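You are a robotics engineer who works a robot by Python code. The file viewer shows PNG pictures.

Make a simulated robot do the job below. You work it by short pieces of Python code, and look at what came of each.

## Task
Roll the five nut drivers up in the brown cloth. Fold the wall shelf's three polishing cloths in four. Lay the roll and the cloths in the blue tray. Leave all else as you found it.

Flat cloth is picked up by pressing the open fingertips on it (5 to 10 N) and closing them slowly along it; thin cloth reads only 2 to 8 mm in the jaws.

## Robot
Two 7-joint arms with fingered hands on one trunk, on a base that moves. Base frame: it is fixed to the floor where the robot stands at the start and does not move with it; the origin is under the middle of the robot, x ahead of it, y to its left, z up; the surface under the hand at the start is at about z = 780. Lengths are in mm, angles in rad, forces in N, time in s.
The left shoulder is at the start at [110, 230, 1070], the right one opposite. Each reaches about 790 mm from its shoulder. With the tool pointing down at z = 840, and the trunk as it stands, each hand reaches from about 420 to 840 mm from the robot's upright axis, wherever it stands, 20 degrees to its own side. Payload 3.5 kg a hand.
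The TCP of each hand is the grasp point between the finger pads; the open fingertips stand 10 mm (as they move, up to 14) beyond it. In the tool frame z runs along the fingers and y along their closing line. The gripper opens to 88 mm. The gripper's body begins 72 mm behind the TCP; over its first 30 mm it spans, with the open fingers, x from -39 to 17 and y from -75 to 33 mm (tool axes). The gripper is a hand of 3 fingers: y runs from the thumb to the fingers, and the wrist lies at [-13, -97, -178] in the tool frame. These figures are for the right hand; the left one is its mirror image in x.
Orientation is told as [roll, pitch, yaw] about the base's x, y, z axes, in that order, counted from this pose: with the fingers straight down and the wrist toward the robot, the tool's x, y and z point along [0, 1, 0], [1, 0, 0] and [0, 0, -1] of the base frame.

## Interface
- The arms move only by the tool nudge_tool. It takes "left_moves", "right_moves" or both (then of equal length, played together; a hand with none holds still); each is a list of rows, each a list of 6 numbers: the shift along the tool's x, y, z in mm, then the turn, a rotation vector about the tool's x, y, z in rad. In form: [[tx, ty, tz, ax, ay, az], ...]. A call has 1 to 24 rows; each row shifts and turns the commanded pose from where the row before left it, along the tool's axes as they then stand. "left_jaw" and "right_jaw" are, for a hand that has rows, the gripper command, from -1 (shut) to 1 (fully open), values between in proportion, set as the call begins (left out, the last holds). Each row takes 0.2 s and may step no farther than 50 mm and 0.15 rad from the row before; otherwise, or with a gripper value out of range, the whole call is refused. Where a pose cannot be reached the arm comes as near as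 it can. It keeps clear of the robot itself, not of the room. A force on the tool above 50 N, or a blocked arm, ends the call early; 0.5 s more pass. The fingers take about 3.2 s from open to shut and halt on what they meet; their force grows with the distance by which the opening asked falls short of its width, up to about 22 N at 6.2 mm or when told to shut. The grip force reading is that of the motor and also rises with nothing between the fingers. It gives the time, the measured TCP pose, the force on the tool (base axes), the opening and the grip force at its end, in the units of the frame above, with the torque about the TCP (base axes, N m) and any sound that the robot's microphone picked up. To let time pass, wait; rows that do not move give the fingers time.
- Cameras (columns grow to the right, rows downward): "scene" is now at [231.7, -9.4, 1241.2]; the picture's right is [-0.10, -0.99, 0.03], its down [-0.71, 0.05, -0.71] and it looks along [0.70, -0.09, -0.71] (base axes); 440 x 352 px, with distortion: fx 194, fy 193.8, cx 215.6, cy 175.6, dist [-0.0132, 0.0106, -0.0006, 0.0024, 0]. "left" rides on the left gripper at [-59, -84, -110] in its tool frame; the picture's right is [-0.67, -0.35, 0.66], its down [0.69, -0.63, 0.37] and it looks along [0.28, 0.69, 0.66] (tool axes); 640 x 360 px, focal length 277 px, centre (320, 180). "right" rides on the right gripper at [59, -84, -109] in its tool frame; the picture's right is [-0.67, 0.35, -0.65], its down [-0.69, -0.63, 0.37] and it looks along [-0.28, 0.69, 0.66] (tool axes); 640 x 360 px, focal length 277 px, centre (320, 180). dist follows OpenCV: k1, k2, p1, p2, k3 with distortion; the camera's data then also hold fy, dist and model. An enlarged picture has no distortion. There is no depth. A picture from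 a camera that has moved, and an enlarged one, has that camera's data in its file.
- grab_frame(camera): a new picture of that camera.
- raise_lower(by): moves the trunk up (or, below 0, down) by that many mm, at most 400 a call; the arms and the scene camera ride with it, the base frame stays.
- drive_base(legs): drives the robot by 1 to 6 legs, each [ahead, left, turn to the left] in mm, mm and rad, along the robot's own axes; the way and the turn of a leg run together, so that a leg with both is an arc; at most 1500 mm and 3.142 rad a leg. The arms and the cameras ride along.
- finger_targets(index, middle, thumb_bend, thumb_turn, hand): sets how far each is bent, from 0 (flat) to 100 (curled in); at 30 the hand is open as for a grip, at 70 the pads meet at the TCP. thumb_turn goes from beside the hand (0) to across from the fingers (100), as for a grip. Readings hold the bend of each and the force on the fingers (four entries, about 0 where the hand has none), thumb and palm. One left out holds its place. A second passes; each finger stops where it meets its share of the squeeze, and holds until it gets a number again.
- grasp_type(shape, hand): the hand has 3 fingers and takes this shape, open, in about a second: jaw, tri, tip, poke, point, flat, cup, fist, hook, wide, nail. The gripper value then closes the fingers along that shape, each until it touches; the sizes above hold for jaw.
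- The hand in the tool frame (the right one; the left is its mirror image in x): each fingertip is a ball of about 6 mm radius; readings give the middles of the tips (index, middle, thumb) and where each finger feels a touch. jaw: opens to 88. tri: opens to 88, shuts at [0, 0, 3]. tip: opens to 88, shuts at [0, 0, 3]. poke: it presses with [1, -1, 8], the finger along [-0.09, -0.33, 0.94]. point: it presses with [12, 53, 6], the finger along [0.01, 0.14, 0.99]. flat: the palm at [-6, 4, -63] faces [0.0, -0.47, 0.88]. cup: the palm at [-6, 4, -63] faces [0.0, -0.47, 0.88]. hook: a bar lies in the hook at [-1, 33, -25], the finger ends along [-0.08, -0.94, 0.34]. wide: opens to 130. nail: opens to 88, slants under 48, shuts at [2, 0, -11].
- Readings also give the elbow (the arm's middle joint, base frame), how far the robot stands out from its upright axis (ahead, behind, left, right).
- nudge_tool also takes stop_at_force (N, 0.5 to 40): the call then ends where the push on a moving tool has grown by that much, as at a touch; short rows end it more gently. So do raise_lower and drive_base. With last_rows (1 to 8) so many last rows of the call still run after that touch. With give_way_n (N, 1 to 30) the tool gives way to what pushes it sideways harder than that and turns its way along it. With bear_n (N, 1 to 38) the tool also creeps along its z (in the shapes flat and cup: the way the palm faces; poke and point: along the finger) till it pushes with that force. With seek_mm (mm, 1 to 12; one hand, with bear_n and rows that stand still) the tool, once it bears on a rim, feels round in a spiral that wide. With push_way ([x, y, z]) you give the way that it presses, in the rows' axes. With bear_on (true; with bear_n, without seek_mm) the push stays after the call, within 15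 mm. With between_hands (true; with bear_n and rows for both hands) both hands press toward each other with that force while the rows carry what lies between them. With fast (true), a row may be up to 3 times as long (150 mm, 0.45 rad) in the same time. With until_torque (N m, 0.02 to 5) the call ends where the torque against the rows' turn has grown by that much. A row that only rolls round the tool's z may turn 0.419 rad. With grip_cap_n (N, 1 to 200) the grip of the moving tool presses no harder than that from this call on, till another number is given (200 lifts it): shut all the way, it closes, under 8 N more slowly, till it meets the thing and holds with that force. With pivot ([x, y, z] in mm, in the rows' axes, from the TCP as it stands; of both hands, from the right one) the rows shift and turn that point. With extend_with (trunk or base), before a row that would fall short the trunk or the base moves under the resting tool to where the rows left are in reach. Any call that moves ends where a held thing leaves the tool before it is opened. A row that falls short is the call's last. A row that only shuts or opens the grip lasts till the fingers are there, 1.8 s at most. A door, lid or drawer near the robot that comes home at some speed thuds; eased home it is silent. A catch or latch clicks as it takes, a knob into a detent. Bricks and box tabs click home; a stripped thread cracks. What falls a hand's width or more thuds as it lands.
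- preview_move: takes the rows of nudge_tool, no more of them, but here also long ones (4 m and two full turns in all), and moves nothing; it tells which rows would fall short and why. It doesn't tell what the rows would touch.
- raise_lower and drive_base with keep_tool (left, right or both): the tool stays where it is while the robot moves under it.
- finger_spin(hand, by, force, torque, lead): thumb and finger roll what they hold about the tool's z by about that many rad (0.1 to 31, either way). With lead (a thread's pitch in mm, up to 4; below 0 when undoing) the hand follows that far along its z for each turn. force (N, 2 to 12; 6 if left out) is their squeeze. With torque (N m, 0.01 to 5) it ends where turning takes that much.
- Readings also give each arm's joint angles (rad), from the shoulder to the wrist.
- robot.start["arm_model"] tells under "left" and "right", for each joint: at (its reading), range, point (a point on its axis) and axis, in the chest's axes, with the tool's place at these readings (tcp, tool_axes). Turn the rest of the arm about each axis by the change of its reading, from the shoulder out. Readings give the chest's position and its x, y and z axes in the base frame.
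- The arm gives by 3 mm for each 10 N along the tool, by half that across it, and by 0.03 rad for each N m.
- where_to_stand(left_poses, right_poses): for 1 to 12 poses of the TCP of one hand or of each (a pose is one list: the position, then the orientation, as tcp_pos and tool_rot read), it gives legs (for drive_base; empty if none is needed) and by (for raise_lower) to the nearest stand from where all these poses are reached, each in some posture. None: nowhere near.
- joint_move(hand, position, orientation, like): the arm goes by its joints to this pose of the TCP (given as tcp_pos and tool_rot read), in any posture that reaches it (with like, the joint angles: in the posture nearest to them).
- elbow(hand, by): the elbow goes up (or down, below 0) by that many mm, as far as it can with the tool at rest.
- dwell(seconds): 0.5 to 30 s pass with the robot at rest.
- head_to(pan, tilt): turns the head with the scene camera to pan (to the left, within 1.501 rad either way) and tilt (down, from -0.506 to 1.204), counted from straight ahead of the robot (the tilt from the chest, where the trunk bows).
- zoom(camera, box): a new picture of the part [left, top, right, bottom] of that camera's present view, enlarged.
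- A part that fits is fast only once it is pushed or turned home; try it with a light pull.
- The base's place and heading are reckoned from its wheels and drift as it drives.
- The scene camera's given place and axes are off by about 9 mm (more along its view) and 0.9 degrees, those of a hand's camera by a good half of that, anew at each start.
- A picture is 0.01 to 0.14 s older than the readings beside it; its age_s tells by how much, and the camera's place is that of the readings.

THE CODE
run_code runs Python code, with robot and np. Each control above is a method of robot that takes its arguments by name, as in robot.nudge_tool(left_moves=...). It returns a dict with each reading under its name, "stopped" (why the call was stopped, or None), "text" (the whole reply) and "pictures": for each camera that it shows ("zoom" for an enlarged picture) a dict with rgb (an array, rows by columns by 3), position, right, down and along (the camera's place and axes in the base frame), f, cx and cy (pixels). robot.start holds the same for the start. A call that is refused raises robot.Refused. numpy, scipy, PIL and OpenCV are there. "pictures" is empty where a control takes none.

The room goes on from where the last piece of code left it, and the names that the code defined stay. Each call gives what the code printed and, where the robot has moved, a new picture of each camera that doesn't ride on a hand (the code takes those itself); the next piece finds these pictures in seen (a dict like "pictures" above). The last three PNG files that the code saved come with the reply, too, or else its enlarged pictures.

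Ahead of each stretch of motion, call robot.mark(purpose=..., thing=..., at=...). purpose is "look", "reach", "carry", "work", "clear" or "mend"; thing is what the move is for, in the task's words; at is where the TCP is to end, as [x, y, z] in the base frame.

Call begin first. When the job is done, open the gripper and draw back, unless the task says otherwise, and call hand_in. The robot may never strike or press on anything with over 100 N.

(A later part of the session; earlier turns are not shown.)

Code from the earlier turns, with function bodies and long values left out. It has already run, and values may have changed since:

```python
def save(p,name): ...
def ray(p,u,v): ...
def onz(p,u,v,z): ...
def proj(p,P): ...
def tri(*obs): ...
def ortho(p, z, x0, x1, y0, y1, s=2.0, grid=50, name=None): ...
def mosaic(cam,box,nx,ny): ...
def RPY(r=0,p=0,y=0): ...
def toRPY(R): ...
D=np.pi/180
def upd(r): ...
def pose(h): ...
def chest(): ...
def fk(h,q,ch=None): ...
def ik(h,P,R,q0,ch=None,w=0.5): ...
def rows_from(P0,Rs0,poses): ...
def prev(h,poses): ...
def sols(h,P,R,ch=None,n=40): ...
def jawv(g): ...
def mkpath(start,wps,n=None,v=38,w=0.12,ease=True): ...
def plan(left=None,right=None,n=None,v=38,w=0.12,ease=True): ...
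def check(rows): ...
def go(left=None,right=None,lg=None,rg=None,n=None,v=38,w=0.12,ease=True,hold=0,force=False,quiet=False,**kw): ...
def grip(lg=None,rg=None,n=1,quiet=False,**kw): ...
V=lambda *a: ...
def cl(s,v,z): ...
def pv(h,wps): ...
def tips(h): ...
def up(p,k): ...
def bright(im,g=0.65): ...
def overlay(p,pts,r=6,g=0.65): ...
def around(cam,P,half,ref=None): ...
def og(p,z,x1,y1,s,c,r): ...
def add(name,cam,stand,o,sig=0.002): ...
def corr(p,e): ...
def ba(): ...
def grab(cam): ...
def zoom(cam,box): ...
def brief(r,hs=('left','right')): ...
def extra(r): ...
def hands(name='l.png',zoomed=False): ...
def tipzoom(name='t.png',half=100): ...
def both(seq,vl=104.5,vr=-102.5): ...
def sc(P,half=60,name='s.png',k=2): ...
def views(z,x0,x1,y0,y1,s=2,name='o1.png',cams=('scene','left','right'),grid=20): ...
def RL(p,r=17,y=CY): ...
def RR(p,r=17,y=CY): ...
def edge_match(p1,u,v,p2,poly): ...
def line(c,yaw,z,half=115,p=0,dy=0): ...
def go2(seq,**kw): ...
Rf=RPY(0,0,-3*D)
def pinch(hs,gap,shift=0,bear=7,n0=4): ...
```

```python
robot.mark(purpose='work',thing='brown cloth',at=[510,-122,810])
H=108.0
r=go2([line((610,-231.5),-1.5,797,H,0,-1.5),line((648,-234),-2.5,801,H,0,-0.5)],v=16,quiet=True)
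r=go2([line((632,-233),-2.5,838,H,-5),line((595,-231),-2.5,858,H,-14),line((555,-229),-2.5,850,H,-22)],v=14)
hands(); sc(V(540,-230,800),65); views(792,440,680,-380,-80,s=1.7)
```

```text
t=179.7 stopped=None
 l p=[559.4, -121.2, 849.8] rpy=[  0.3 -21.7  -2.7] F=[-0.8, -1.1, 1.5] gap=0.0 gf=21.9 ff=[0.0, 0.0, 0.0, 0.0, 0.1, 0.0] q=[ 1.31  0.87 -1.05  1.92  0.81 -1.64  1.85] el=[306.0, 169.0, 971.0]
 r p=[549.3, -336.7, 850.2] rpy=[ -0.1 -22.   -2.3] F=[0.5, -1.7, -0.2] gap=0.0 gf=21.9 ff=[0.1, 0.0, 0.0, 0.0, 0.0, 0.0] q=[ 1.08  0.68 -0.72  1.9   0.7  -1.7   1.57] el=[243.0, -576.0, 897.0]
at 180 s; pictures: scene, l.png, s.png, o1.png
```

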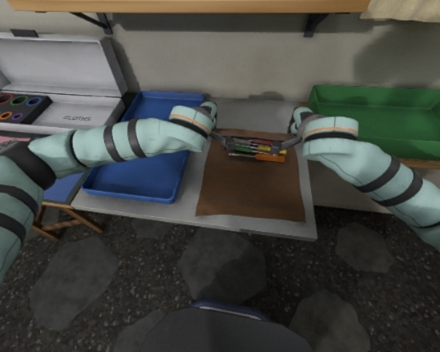

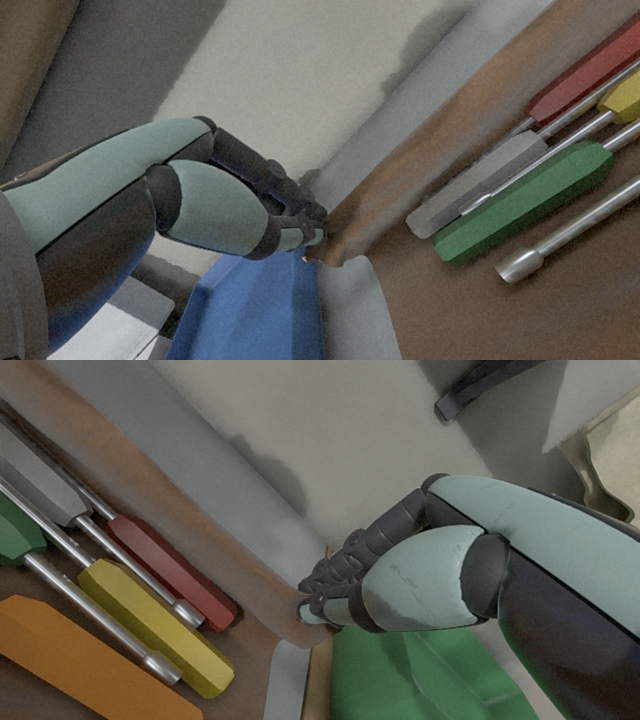

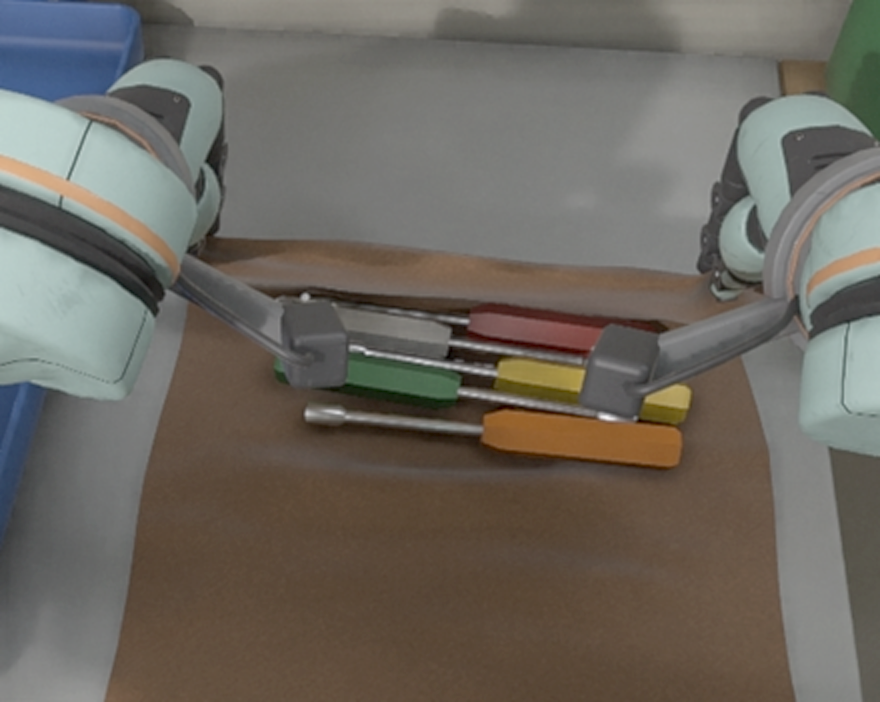

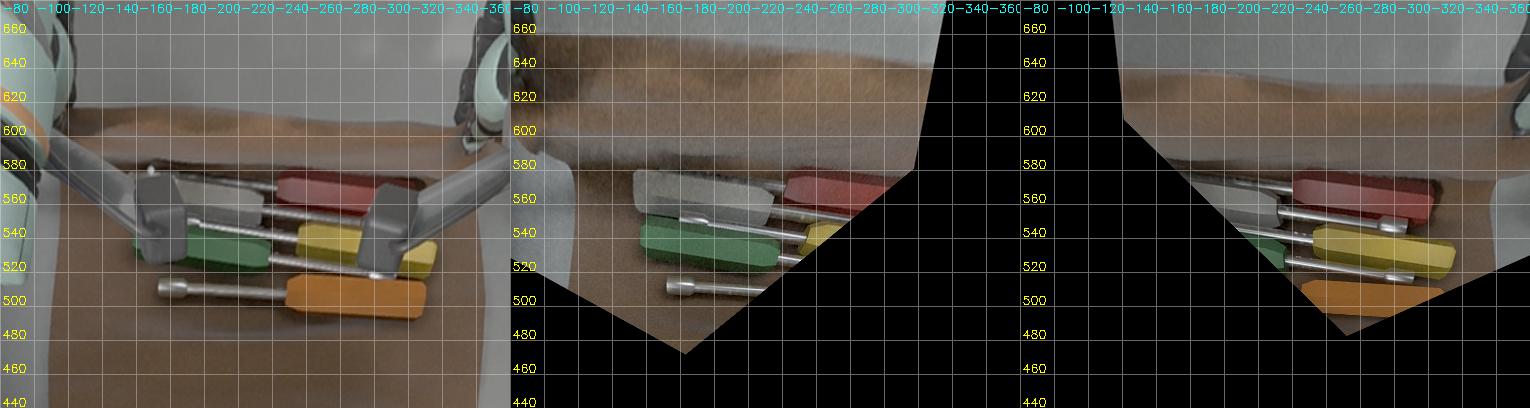

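```python
r=go2([line((525,-228),-2.5,832,H,-28),line((500,-228),-2.5,812,H,-34)],v=12)
hands(); sc(V(520,-230,800),65); views(797,440,680,-380,-80,s=1.7)
```

```text
t=182.4 stopped=None
 l p=[504.5, -120.1, 812.3] rpy=[ -0.2 -33.9  -2.3] F=[-0.9, -0.9, 2.4] gap=0.0 gf=21.9 ff=[0.1, 0.0, 0.0, 0.0, 0.0, 0.0] q=[ 1.11  0.85 -1.14  2.12  0.39 -1.76  2.07] el=[275.0, 184.0, 920.0]
 r p=[495.9, -335.9, 812.8] rpy=[ -0.1 -33.5  -2.7] F=[-0.5, -4.3, 1.4] gap=0.0 gf=22.2 ff=[0.1, 0.0, 0.0, 0.0, 0.0, 0.0] q=[ 0.87  0.71 -0.85  2.1   0.27 -1.65  1.73] el=[194.0, -596.0, 857.0]
at 182 s; pictures: scene, l.png, s.png, o1.png
```

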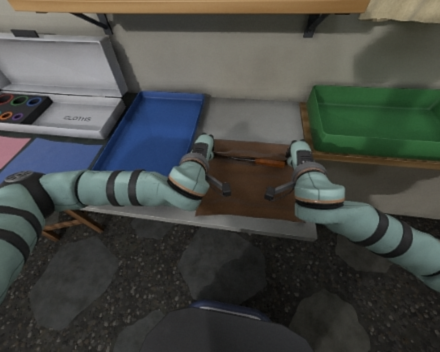

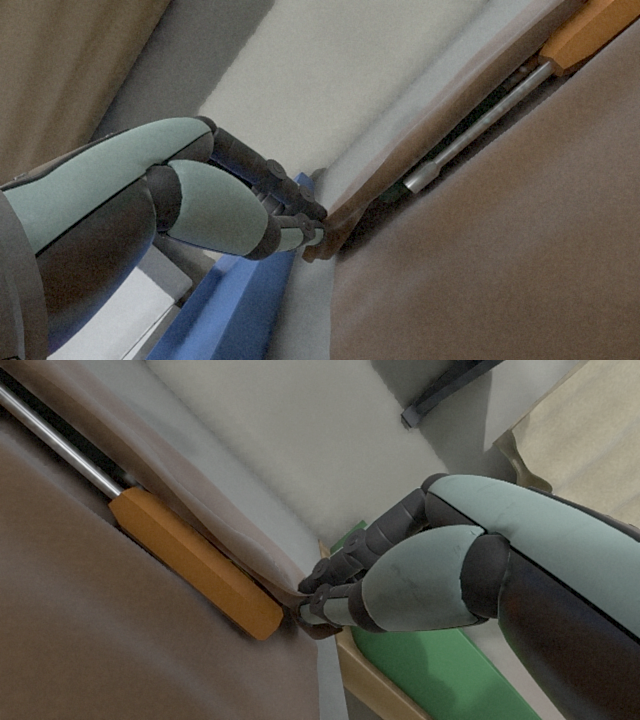

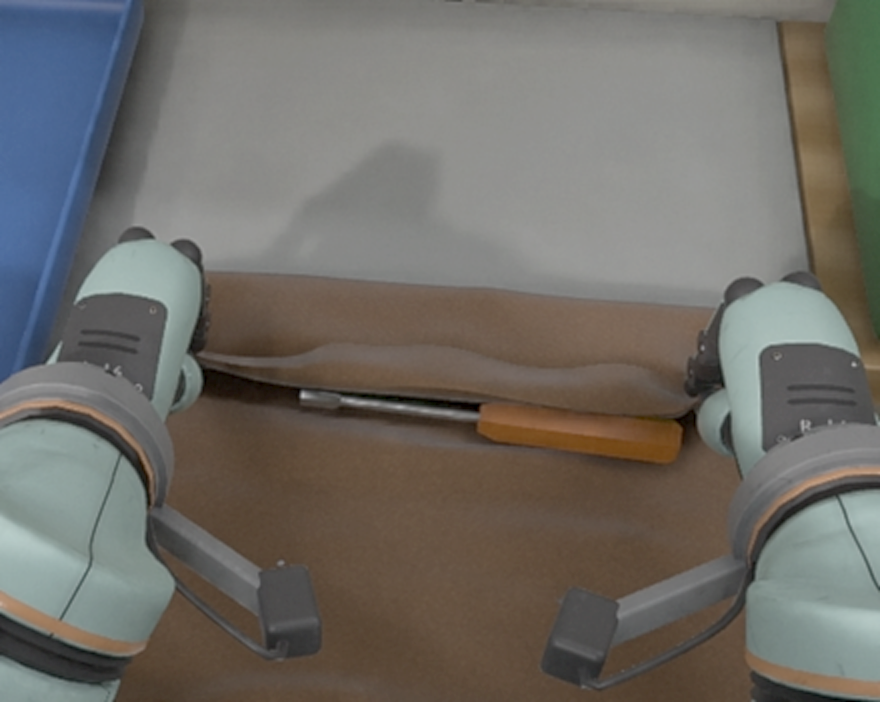

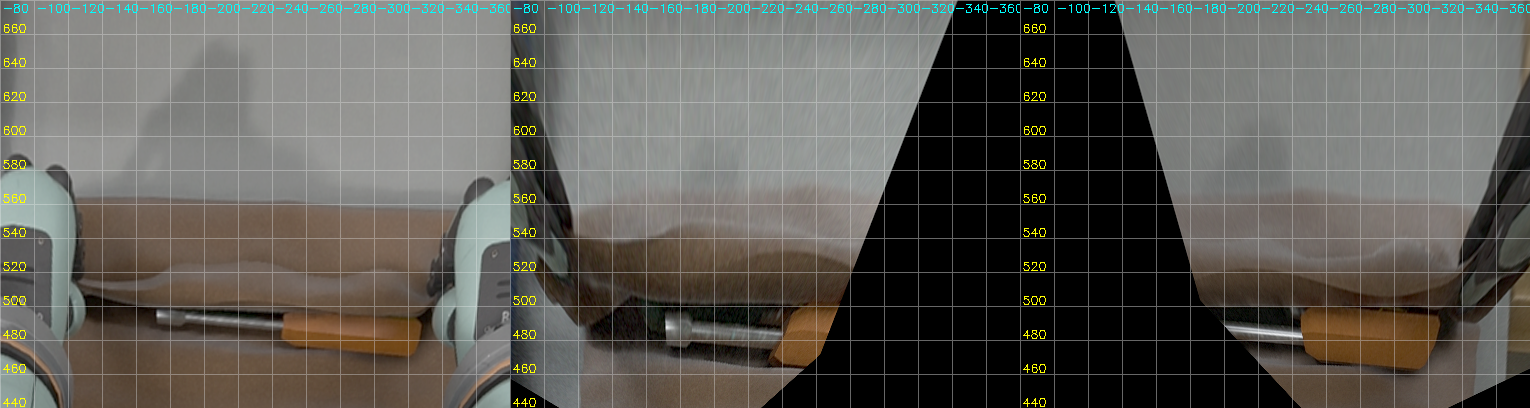

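```python
r=go2([line((484,-229),-2.5,809,H,-38)],n=3,quiet=True)
robot.mark(purpose='clear',thing='brown cloth',at=[450,-120,830])
r=grip(lg=24,rg=24)
hands(); sc(V(520,-230,800),65); tipzoom(half=130);
```

```text
>> left_mean force: [-1.75, -0.3, 2.01]
right_mean force: [-0.16, -2.06, 2.78]
t=184.7 stopped=None
 l p=[488.8, -122.0, 809.1] rpy=[ -0.1 -38.2  -2.5] F=[-1.6, -0.4, 2.1] gap=26.8 gf=0.0 ff=[0.1, 0.1, 0.0, 0.2, 0.1, 0.0] q=[ 1.07  0.84 -1.19  2.16  0.27 -1.82  2.13] el=[268.0, 184.0, 908.0]
 r p=[478.9, -336.9, 809.0] rpy=[  0.1 -38.1  -2.4] F=[-0.3, -2.2, 2.7] gap=23.8 gf=0.0 ff=[0.0, 0.1, 0.0, 0.0, 0.0, 0.0] q=[ 0.81  0.73 -0.89  2.15  0.12 -1.62  1.77] el=[177.0, -603.0, 849.0]
at 185 s; pictures: scene, l.png, s.png, t.png
```

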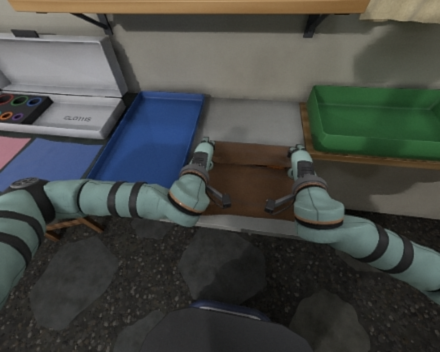

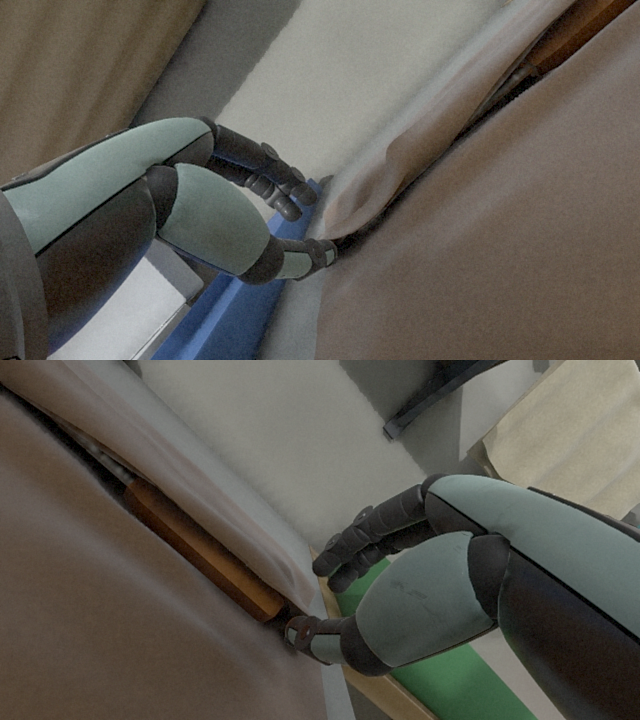

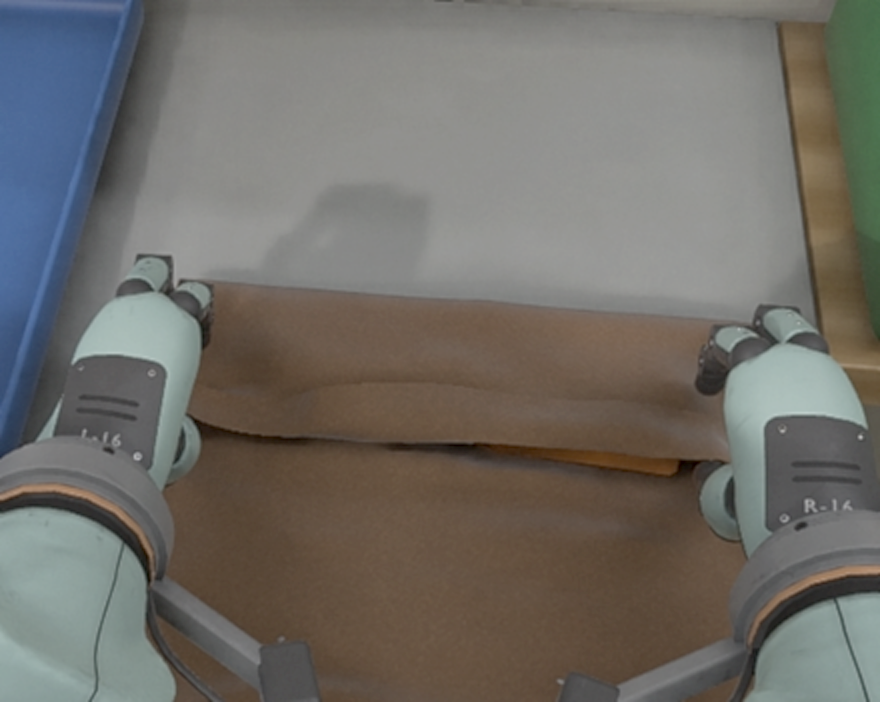

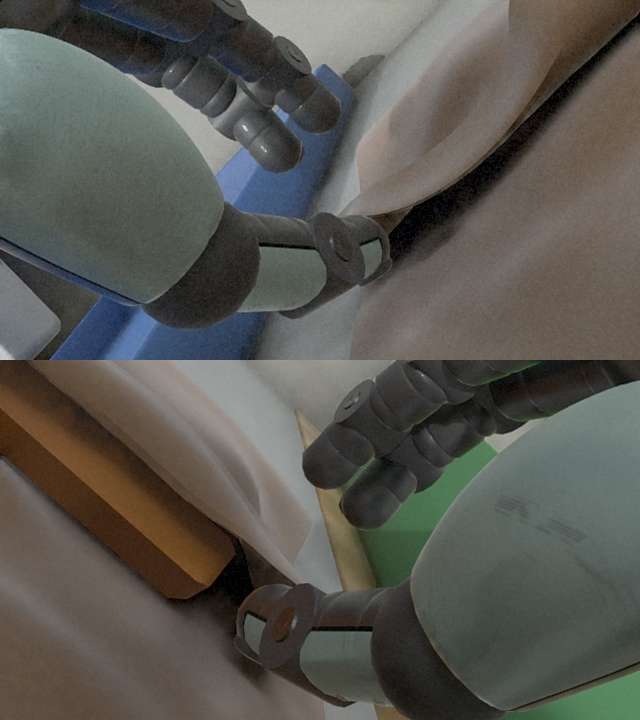

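```python
robot.mark(purpose='reach',thing='brown cloth',at=[492,-208,810])
r=go(left=[(V(478,-122,828),RPY(0,-32*D,-3*D)),(V(485,-170,838),RPY(0,-10*D,-3*D)),(V(494,-205,824),RPY(0,6*D,-3*D))],right=[(V(465,-338,828),RPY(0,-32*D,-3*D)),(V(425,-365,848),RPY(0,-12*D,-3*D)),(V(385,-385,850),RPY(0,0,-3*D))],v=20,w=0.1,rg=32)
hands(); a=around('left',V(490,-230,803),150); save(bright(a['rgb']),'t.png'); views(802,440,600,-380,-80,s=2.6,cams=('left','right'))
print(tips('left'))
```

```text
t=187.2 stopped=None
 l p=[494.0, -205.1, 823.4] rpy=[ 0.1  6.2 -3. ] F=[-2.5, 0.0, 1.5] gap=26.8 gf=0.1 ff=[0.1, 0.0, 0.1, 0.0, 0.0, 0.0] q=[ 1.37  0.55 -0.92  1.71  1.39 -2.05  1.9 ] el=[329.0, 79.0, 949.0]
 r p=[385.9, -386.2, 849.5] rpy=[ 0.2 -0.4 -2.9] F=[-0.7, -2.1, 1.3] gap=30.1 gf=0.1 ff=[0.0, 0.0, 0.0, 0.1, 0.0, 0.0] q=[ 0.86  0.76 -0.43  2.38  1.54 -2.48  1.98] el=[191.0, -615.0, 871.0]
[[ 510.68 -211.17  818.53]
 [ 511.91 -197.11  818.51]
 [ 474.67 -204.19  823.08]]
at 187 s; pictures: scene, l.png, t.png, o1.png
```

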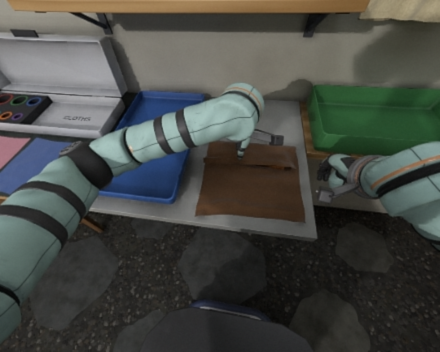

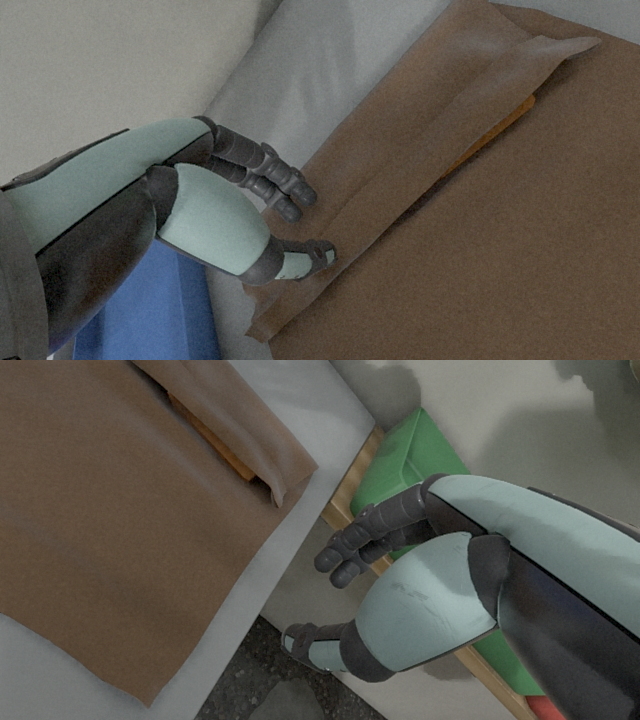

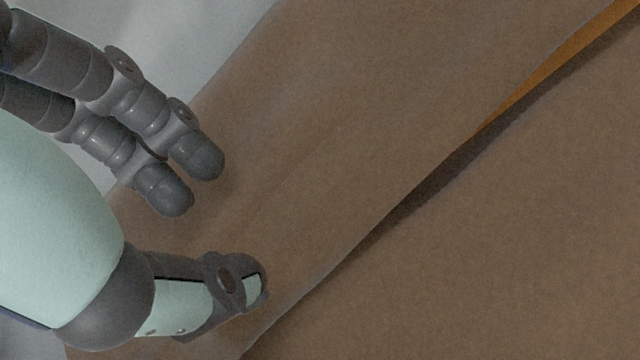

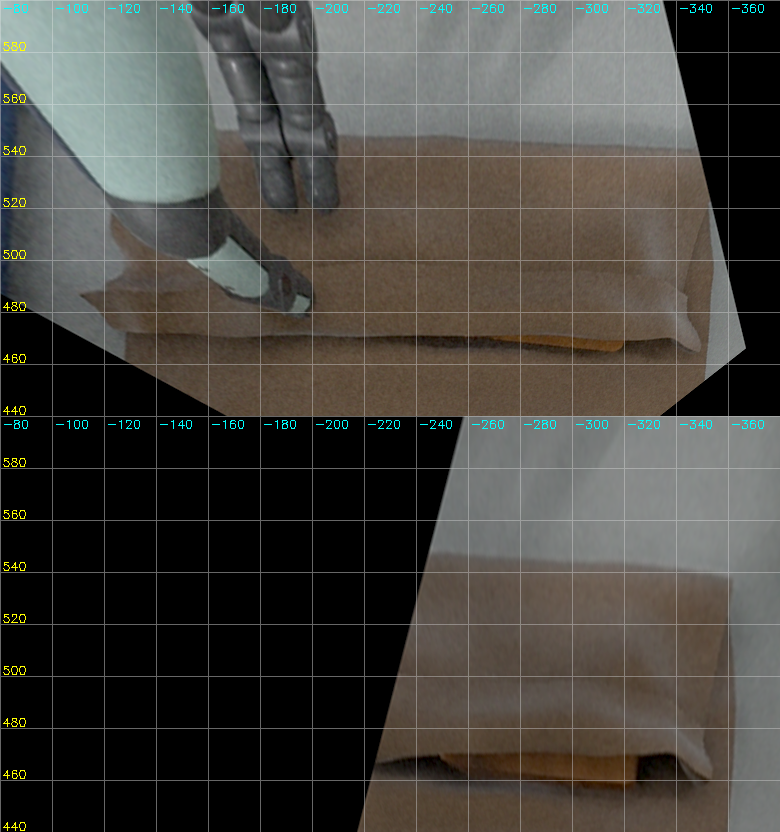

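```python
robot.mark(purpose='work',thing='brown cloth',at=[415,-205,810])
Rb=RPY(0,10*D,-3*D); off=V(-27.5,1.4,7.9)
r=go(left=[(V(509,-208,812)+off,Rb),(V(507,-208,806.3)+off,Rb)],lg=44,n=4,quiet=True); print(tips('left'),r['left_wrist_force'])
r=go(left=[(V(495,-207,806.3)+off,Rb),(V(475,-206,807.5)+off,Rb),(V(452,-205,803)+off,Rb),(V(438,-204,801)+off,Rb),(V(425,-200,820)+off,Rb)],n=10,ease=False)
hands(); sc(V(490,-230,800),65); views(800,400,600,-380,-80,s=2.2,cams=('left','scene'))
```

```text
[[ 505.79 -212.53  807.12]
 [ 505.8  -198.41  806.46]
 [ 451.45 -203.8   818.12]] [-0.5, -0.1, 0.7]
t=190.7 stopped=None
 l p=[396.6, -198.5, 827.4] rpy=[ 0.   9.9 -3. ] F=[0.0, -0.7, -1.4] gap=43.4 gf=0.1 ff=[0.1, 0.0, 0.0, 0.1, 0.0, 0.1] q=[ 1.41  0.64 -1.03  2.05  1.66 -2.25  2.32] el=[331.0, 100.0, 966.0]
 r p=[386.0, -386.1, 849.3] rpy=[ 0.2 -0.4 -2.9] F=[-0.4, -2.1, 1.2] gap=30.1 gf=0.1 ff=[0.1, 0.0, 0.0, 0.0, 0.1, 0.0] q=[ 0.85  0.76 -0.43  2.38  1.54 -2.48  1.98] el=[191.0, -615.0, 871.0]
at 191 s; pictures: scene, l.png, s.png, o1.png
```

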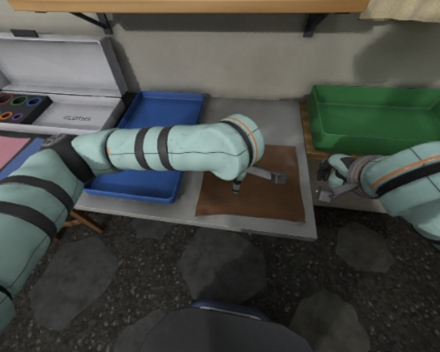

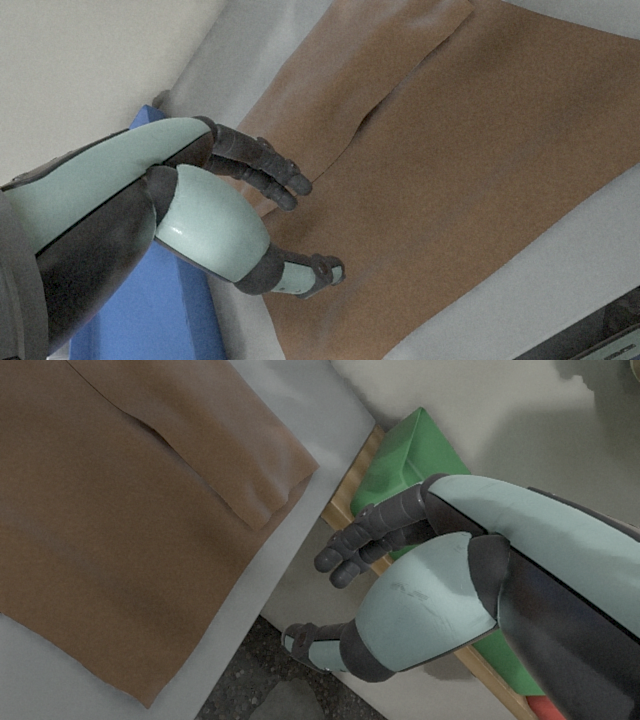

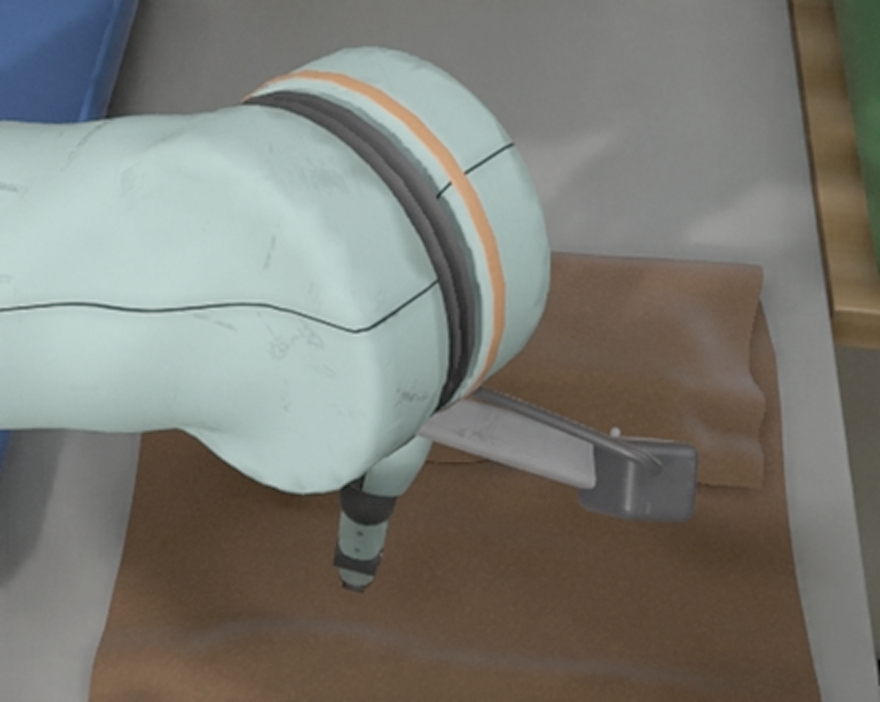

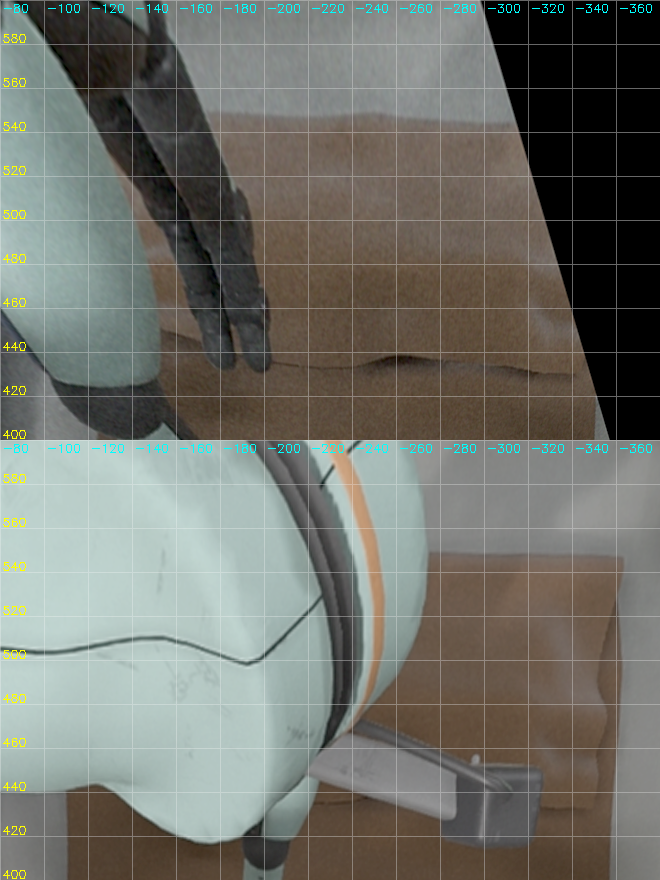

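```python
robot.mark(purpose='reach',thing='brown cloth',at=[358,-122,791])
r=go(left=[(V(375,-150,832),RPY(0,5*D,-3*D)),(V(358,-122,815),Rf)],right=[(V(362,-362,836),Rf),(V(345,-342,815),Rf)],lg=31,rg=31,v=22)
hands(); views(783,290,420,-390,-80,s=3,grid=10); sc(V(470,-230,800),70)
print(tips('left'),tips('right'))
```

```text
t=192.6 stopped=None
 l p=[357.9, -121.8, 814.9] rpy=[ 0.   0.4 -3.1] F=[-1.5, -2.0, 0.6] gap=32.2 gf=0.0 ff=[0.0, 0.0, 0.0, 0.0, 0.0, 0.0] q=[ 1.22  0.87 -1.05  2.43  1.47 -2.3   2.43] el=[293.0, 178.0, 949.0]
 r p=[344.7, -341.9, 815.2] rpy=[ 0.1  0.1 -2.9] F=[-0.1, -2.2, 1.0] gap=30.4 gf=0.1 ff=[0.1, 0.0, 0.0, 0.0, 0.1, 0.0] q=[ 0.9   0.74 -0.71  2.46  1.49 -2.55  2.26] el=[199.0, -604.0, 869.0]
[[ 379.16 -128.36  812.05]
 [ 380.17 -113.29  811.25]
 [ 336.53 -120.44  812.95]] [[ 366.7  -338.41  811.87]
 [ 365.39 -352.26  810.84]
 [ 322.21 -340.95  811.84]]
at 193 s; pictures: scene, l.png, o1.png, s.png
```

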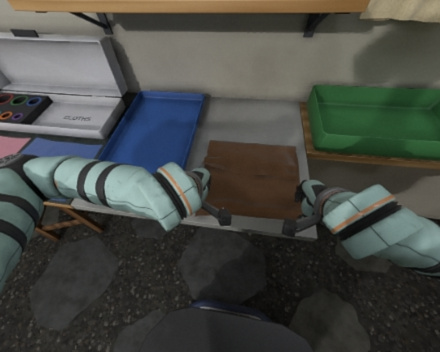

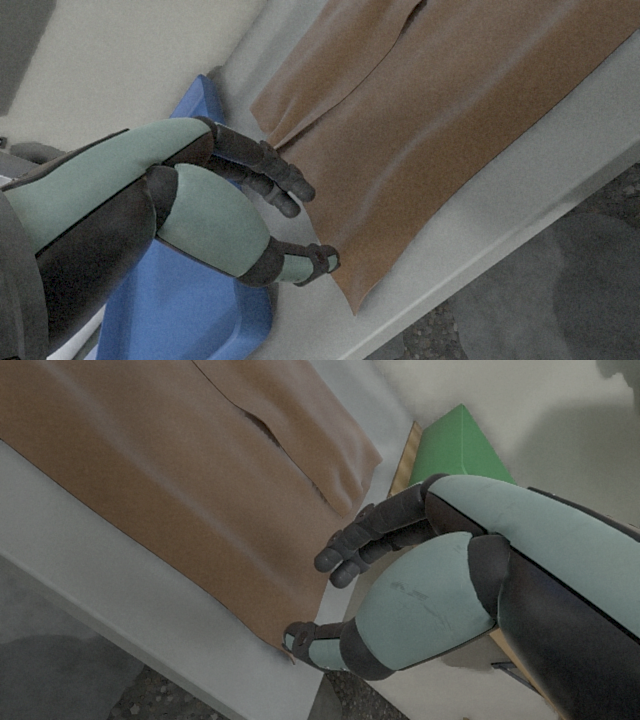

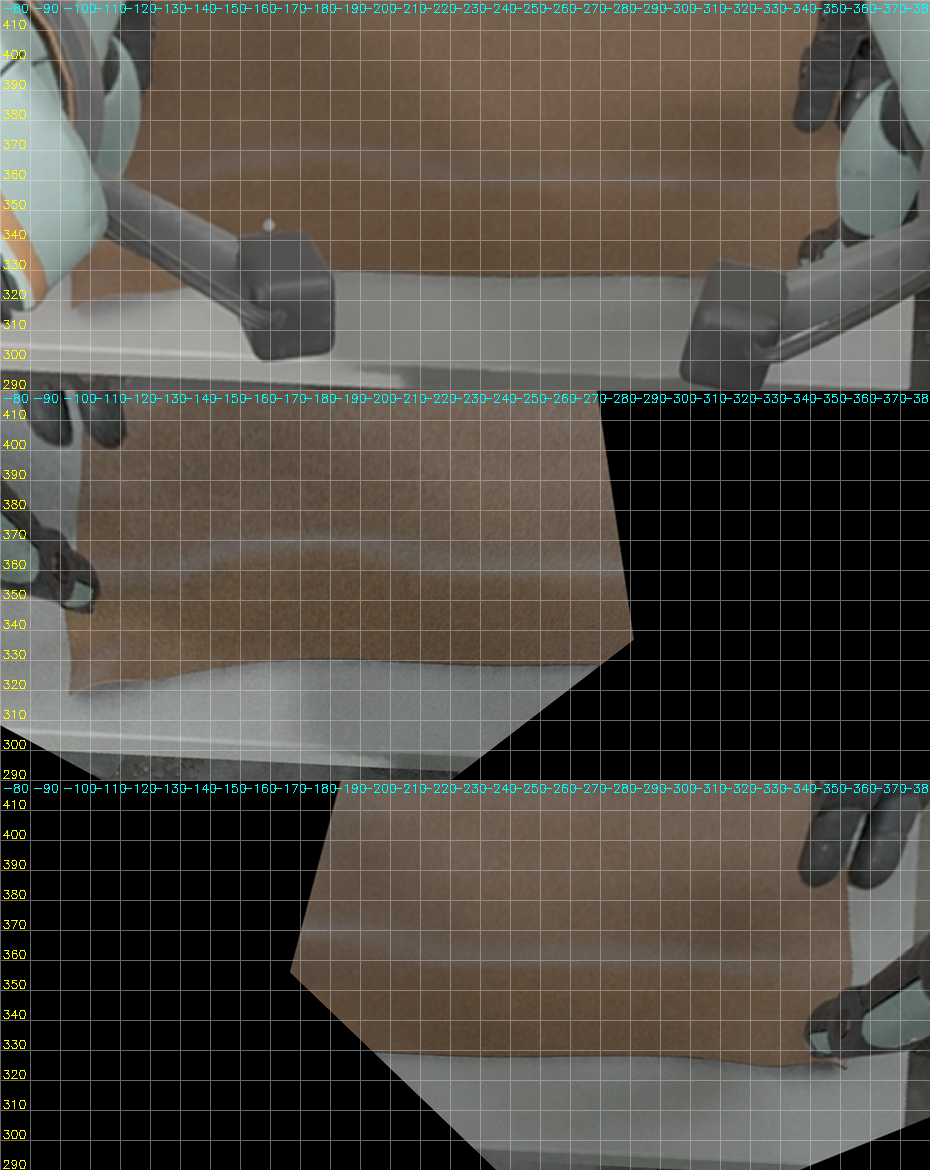

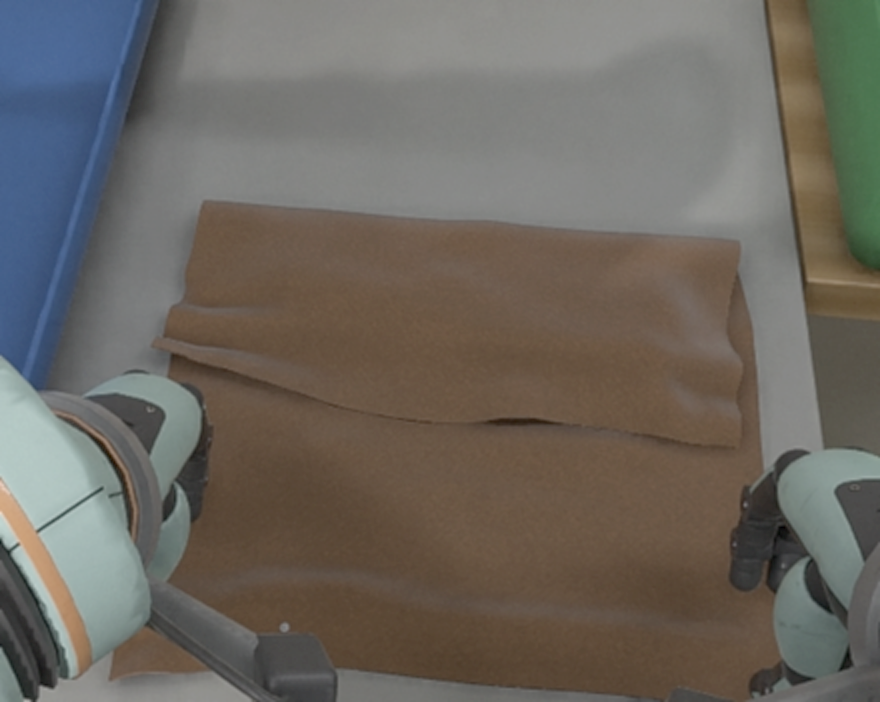

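```python
Rn=RPY(0,0,-1*D)
r=go(left=[(V(348,-123,800),Rn),(V(348,-123,789.5),Rn)],right=[(V(350,-342,800),Rn),(V(350.5,-342,789.5),Rn)],n=4,quiet=True)
r=pinch(('left','right'),31,6)
tipzoom();
```

```text
pressed [([348.3, -123.1, 791.0], [-2.3, -1.9, 8.5], 29.4), ([349.8, -341.7, 790.4], [-0.3, -2.8, 6.7], 31.3)]
left_mean force: [-1.62, -1.94, 7.2]
right_mean force: [0.13, -2.44, 6.98]
t=197.4 stopped=None
 l p=[354.5, -123.2, 791.4] rpy=[ 0.  -0.3 -1. ] F=[-1.0, -1.9, 6.9] gap=0.0 gf=21.9 ff=[0.1, 0.0, 0.0, 0.0, 0.0, 0.0] q=[ 1.18  0.84 -1.1   2.41  1.37 -2.3   2.46] el=[288.0, 174.0, 932.0]
 r p=[355.9, -341.4, 790.7] rpy=[-0.2  0.3 -1.1] F=[-0.4, -1.9, 4.7] gap=0.0 gf=22.0 ff=[0.1, 0.1, 0.1, 0.1, 0.0, 0.0] q=[ 0.82  0.72 -0.7   2.39  1.27 -2.36  2.02] el=[183.0, -602.0, 851.0]
at 198 s; pictures: scene, t.png
```

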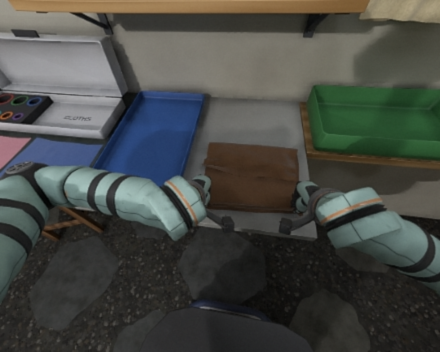

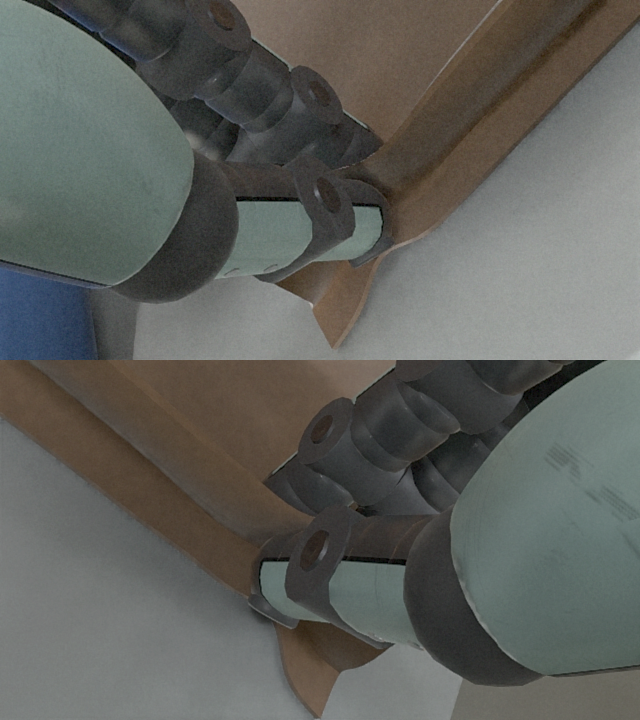

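```python
robot.mark(purpose='work',thing='brown cloth',at=[575,-124,803])
H=109.5
r=go2([line((368,-232),-1,835,H,3),line((405,-232),-2,880,H,8),line((465,-233),-2.5,897,H,14),line((525,-235),-2.5,876,H,20),line((560,-236),-2.5,835,H,26)],v=18)
hands(); sc(V(510,-230,800),65); views(800,420,640,-380,-80,s=1.7)
```

```text
t=202.1 stopped=None
 l p=[564.8, -126.6, 832.9] rpy=[ 0.2 26.1 -2.3] F=[-1.2, -0.5, -0.9] gap=0.0 gf=22.0 ff=[0.1, 0.1, 0.0, 0.1, 0.1, 0.0] q=[ 1.46  0.55 -0.76  1.15  1.69 -2.07  1.45] el=[339.0, 72.0, 981.0]
 r p=[555.0, -345.4, 833.1] rpy=[-0.1 25.7 -2.5] F=[-1.8, -0.7, -1.5] gap=0.0 gf=22.2 ff=[0.0, 0.0, 0.0, 0.0, 0.1, 0.0] q=[ 1.38  0.45 -0.51  1.15  1.56 -2.23  1.4 ] el=[301.0, -493.0, 952.0]
at 202 s; pictures: scene, l.png, s.png, o1.png
```

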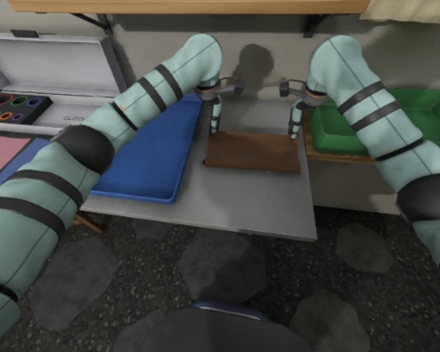

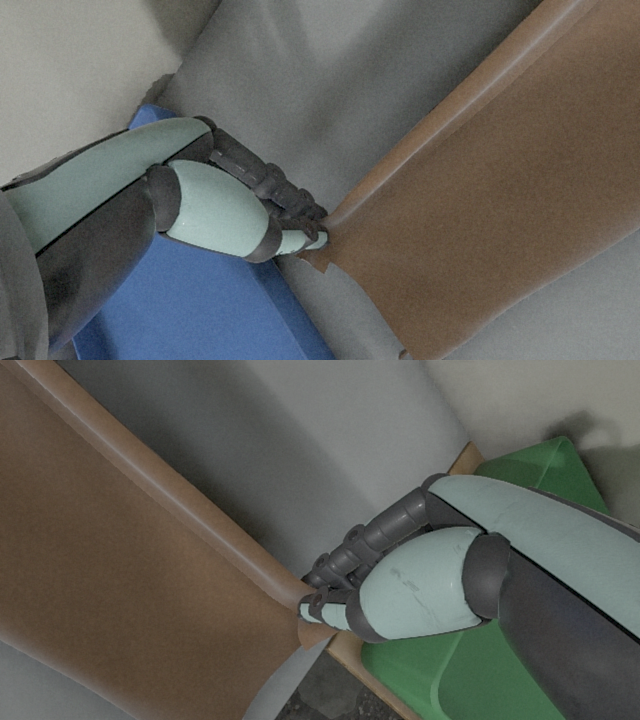

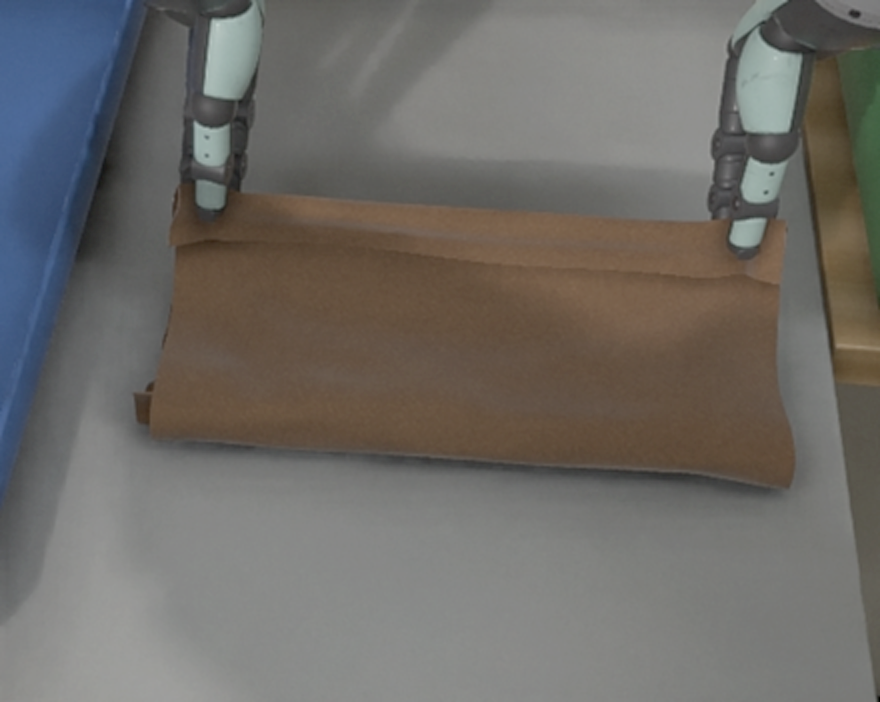

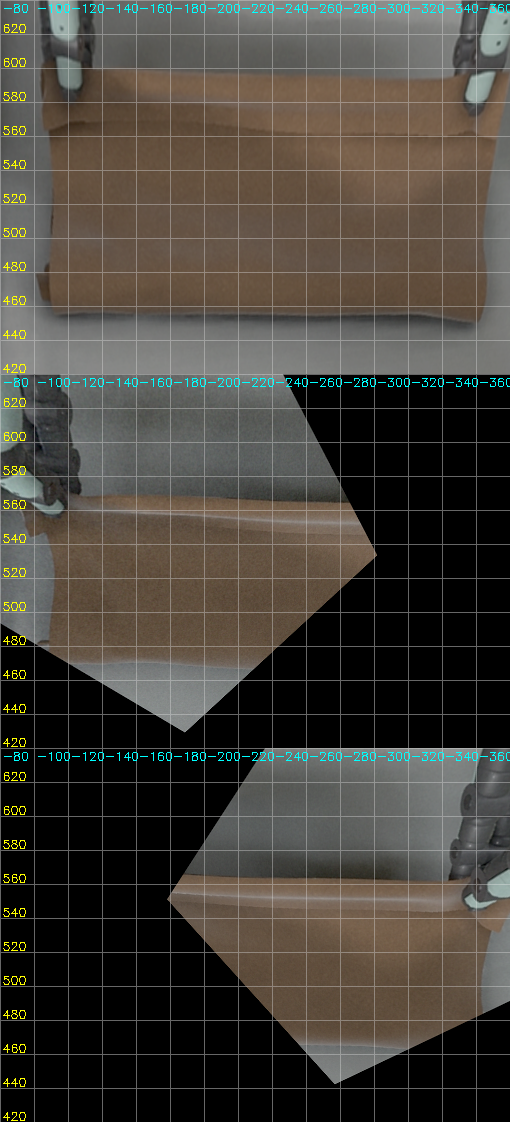

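```python
r=go2([line((583,-237),-2.5,818,H,22),line((598,-238),-2.5,803,H,16)],v=10)
sc(V(520,-230,800),65,name='s0.png')
robot.mark(purpose='clear',thing='brown cloth',at=[570,-125,850])
r=grip(lg=26,rg=26,quiet=True)
r=go2([line((602,-238),-2.5,828,H,14),line((560,-238),-2.5,850,116,4)],v=18,lg=88,rg=88)
hands(); sc(V(520,-230,800),65); views(795,440,660,-390,-80,s=1.7)
```

```text
t=204.7 stopped=None
 l p=[602.6, -128.5, 802.9] rpy=[-0.2 15.9 -2.4] F=[-1.3, -0.8, -0.6] gap=0.0 gf=21.8 ff=[0.0, 0.0, 0.1, 0.0, 0.0, 0.1] q=[ 1.42  0.52 -0.77  1.12  1.39 -1.79  1.29] el=[335.0, 69.0, 964.0]
 r p=[593.3, -348.0, 802.9] rpy=[-0.1 16.1 -2.6] F=[0.7, 2.0, 0.6] gap=0.0 gf=21.7 ff=[0.0, 0.1, 0.1, 0.0, 0.1, 0.0] q=[ 1.34  0.44 -0.55  1.1   1.26 -1.89  1.19] el=[297.0, -491.0, 941.0]
>> left_mean force: [-1.19, 0.03, -0.71]
right_mean force: [0.61, 1.19, 0.42]
t=207.8 stopped=None
 l p=[564.7, -122.1, 850.1] rpy=[ 0.1  3.8 -2.8] F=[-0.3, -0.7, 1.1] gap=81.1 gf=0.1 ff=[0.0, 0.0, 0.0, 0.0, 0.0, 0.1] q=[ 1.33  0.69 -0.76  1.6   1.34 -1.89  1.56] el=[321.0, 124.0, 960.0]
 r p=[554.4, -353.6, 850.7] rpy=[ 0.1  3.8 -2.5] F=[-0.1, -1.5, 1.7] gap=79.6 gf=0.1 ff=[0.0, 0.0, 0.1, 0.1, 0.1, 0.1] q=[ 1.21  0.57 -0.52  1.6   1.25 -2.03  1.43] el=[272.0, -540.0, 918.0]
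at 209 s; pictures: scene, l.png, s.png, o1.png
```

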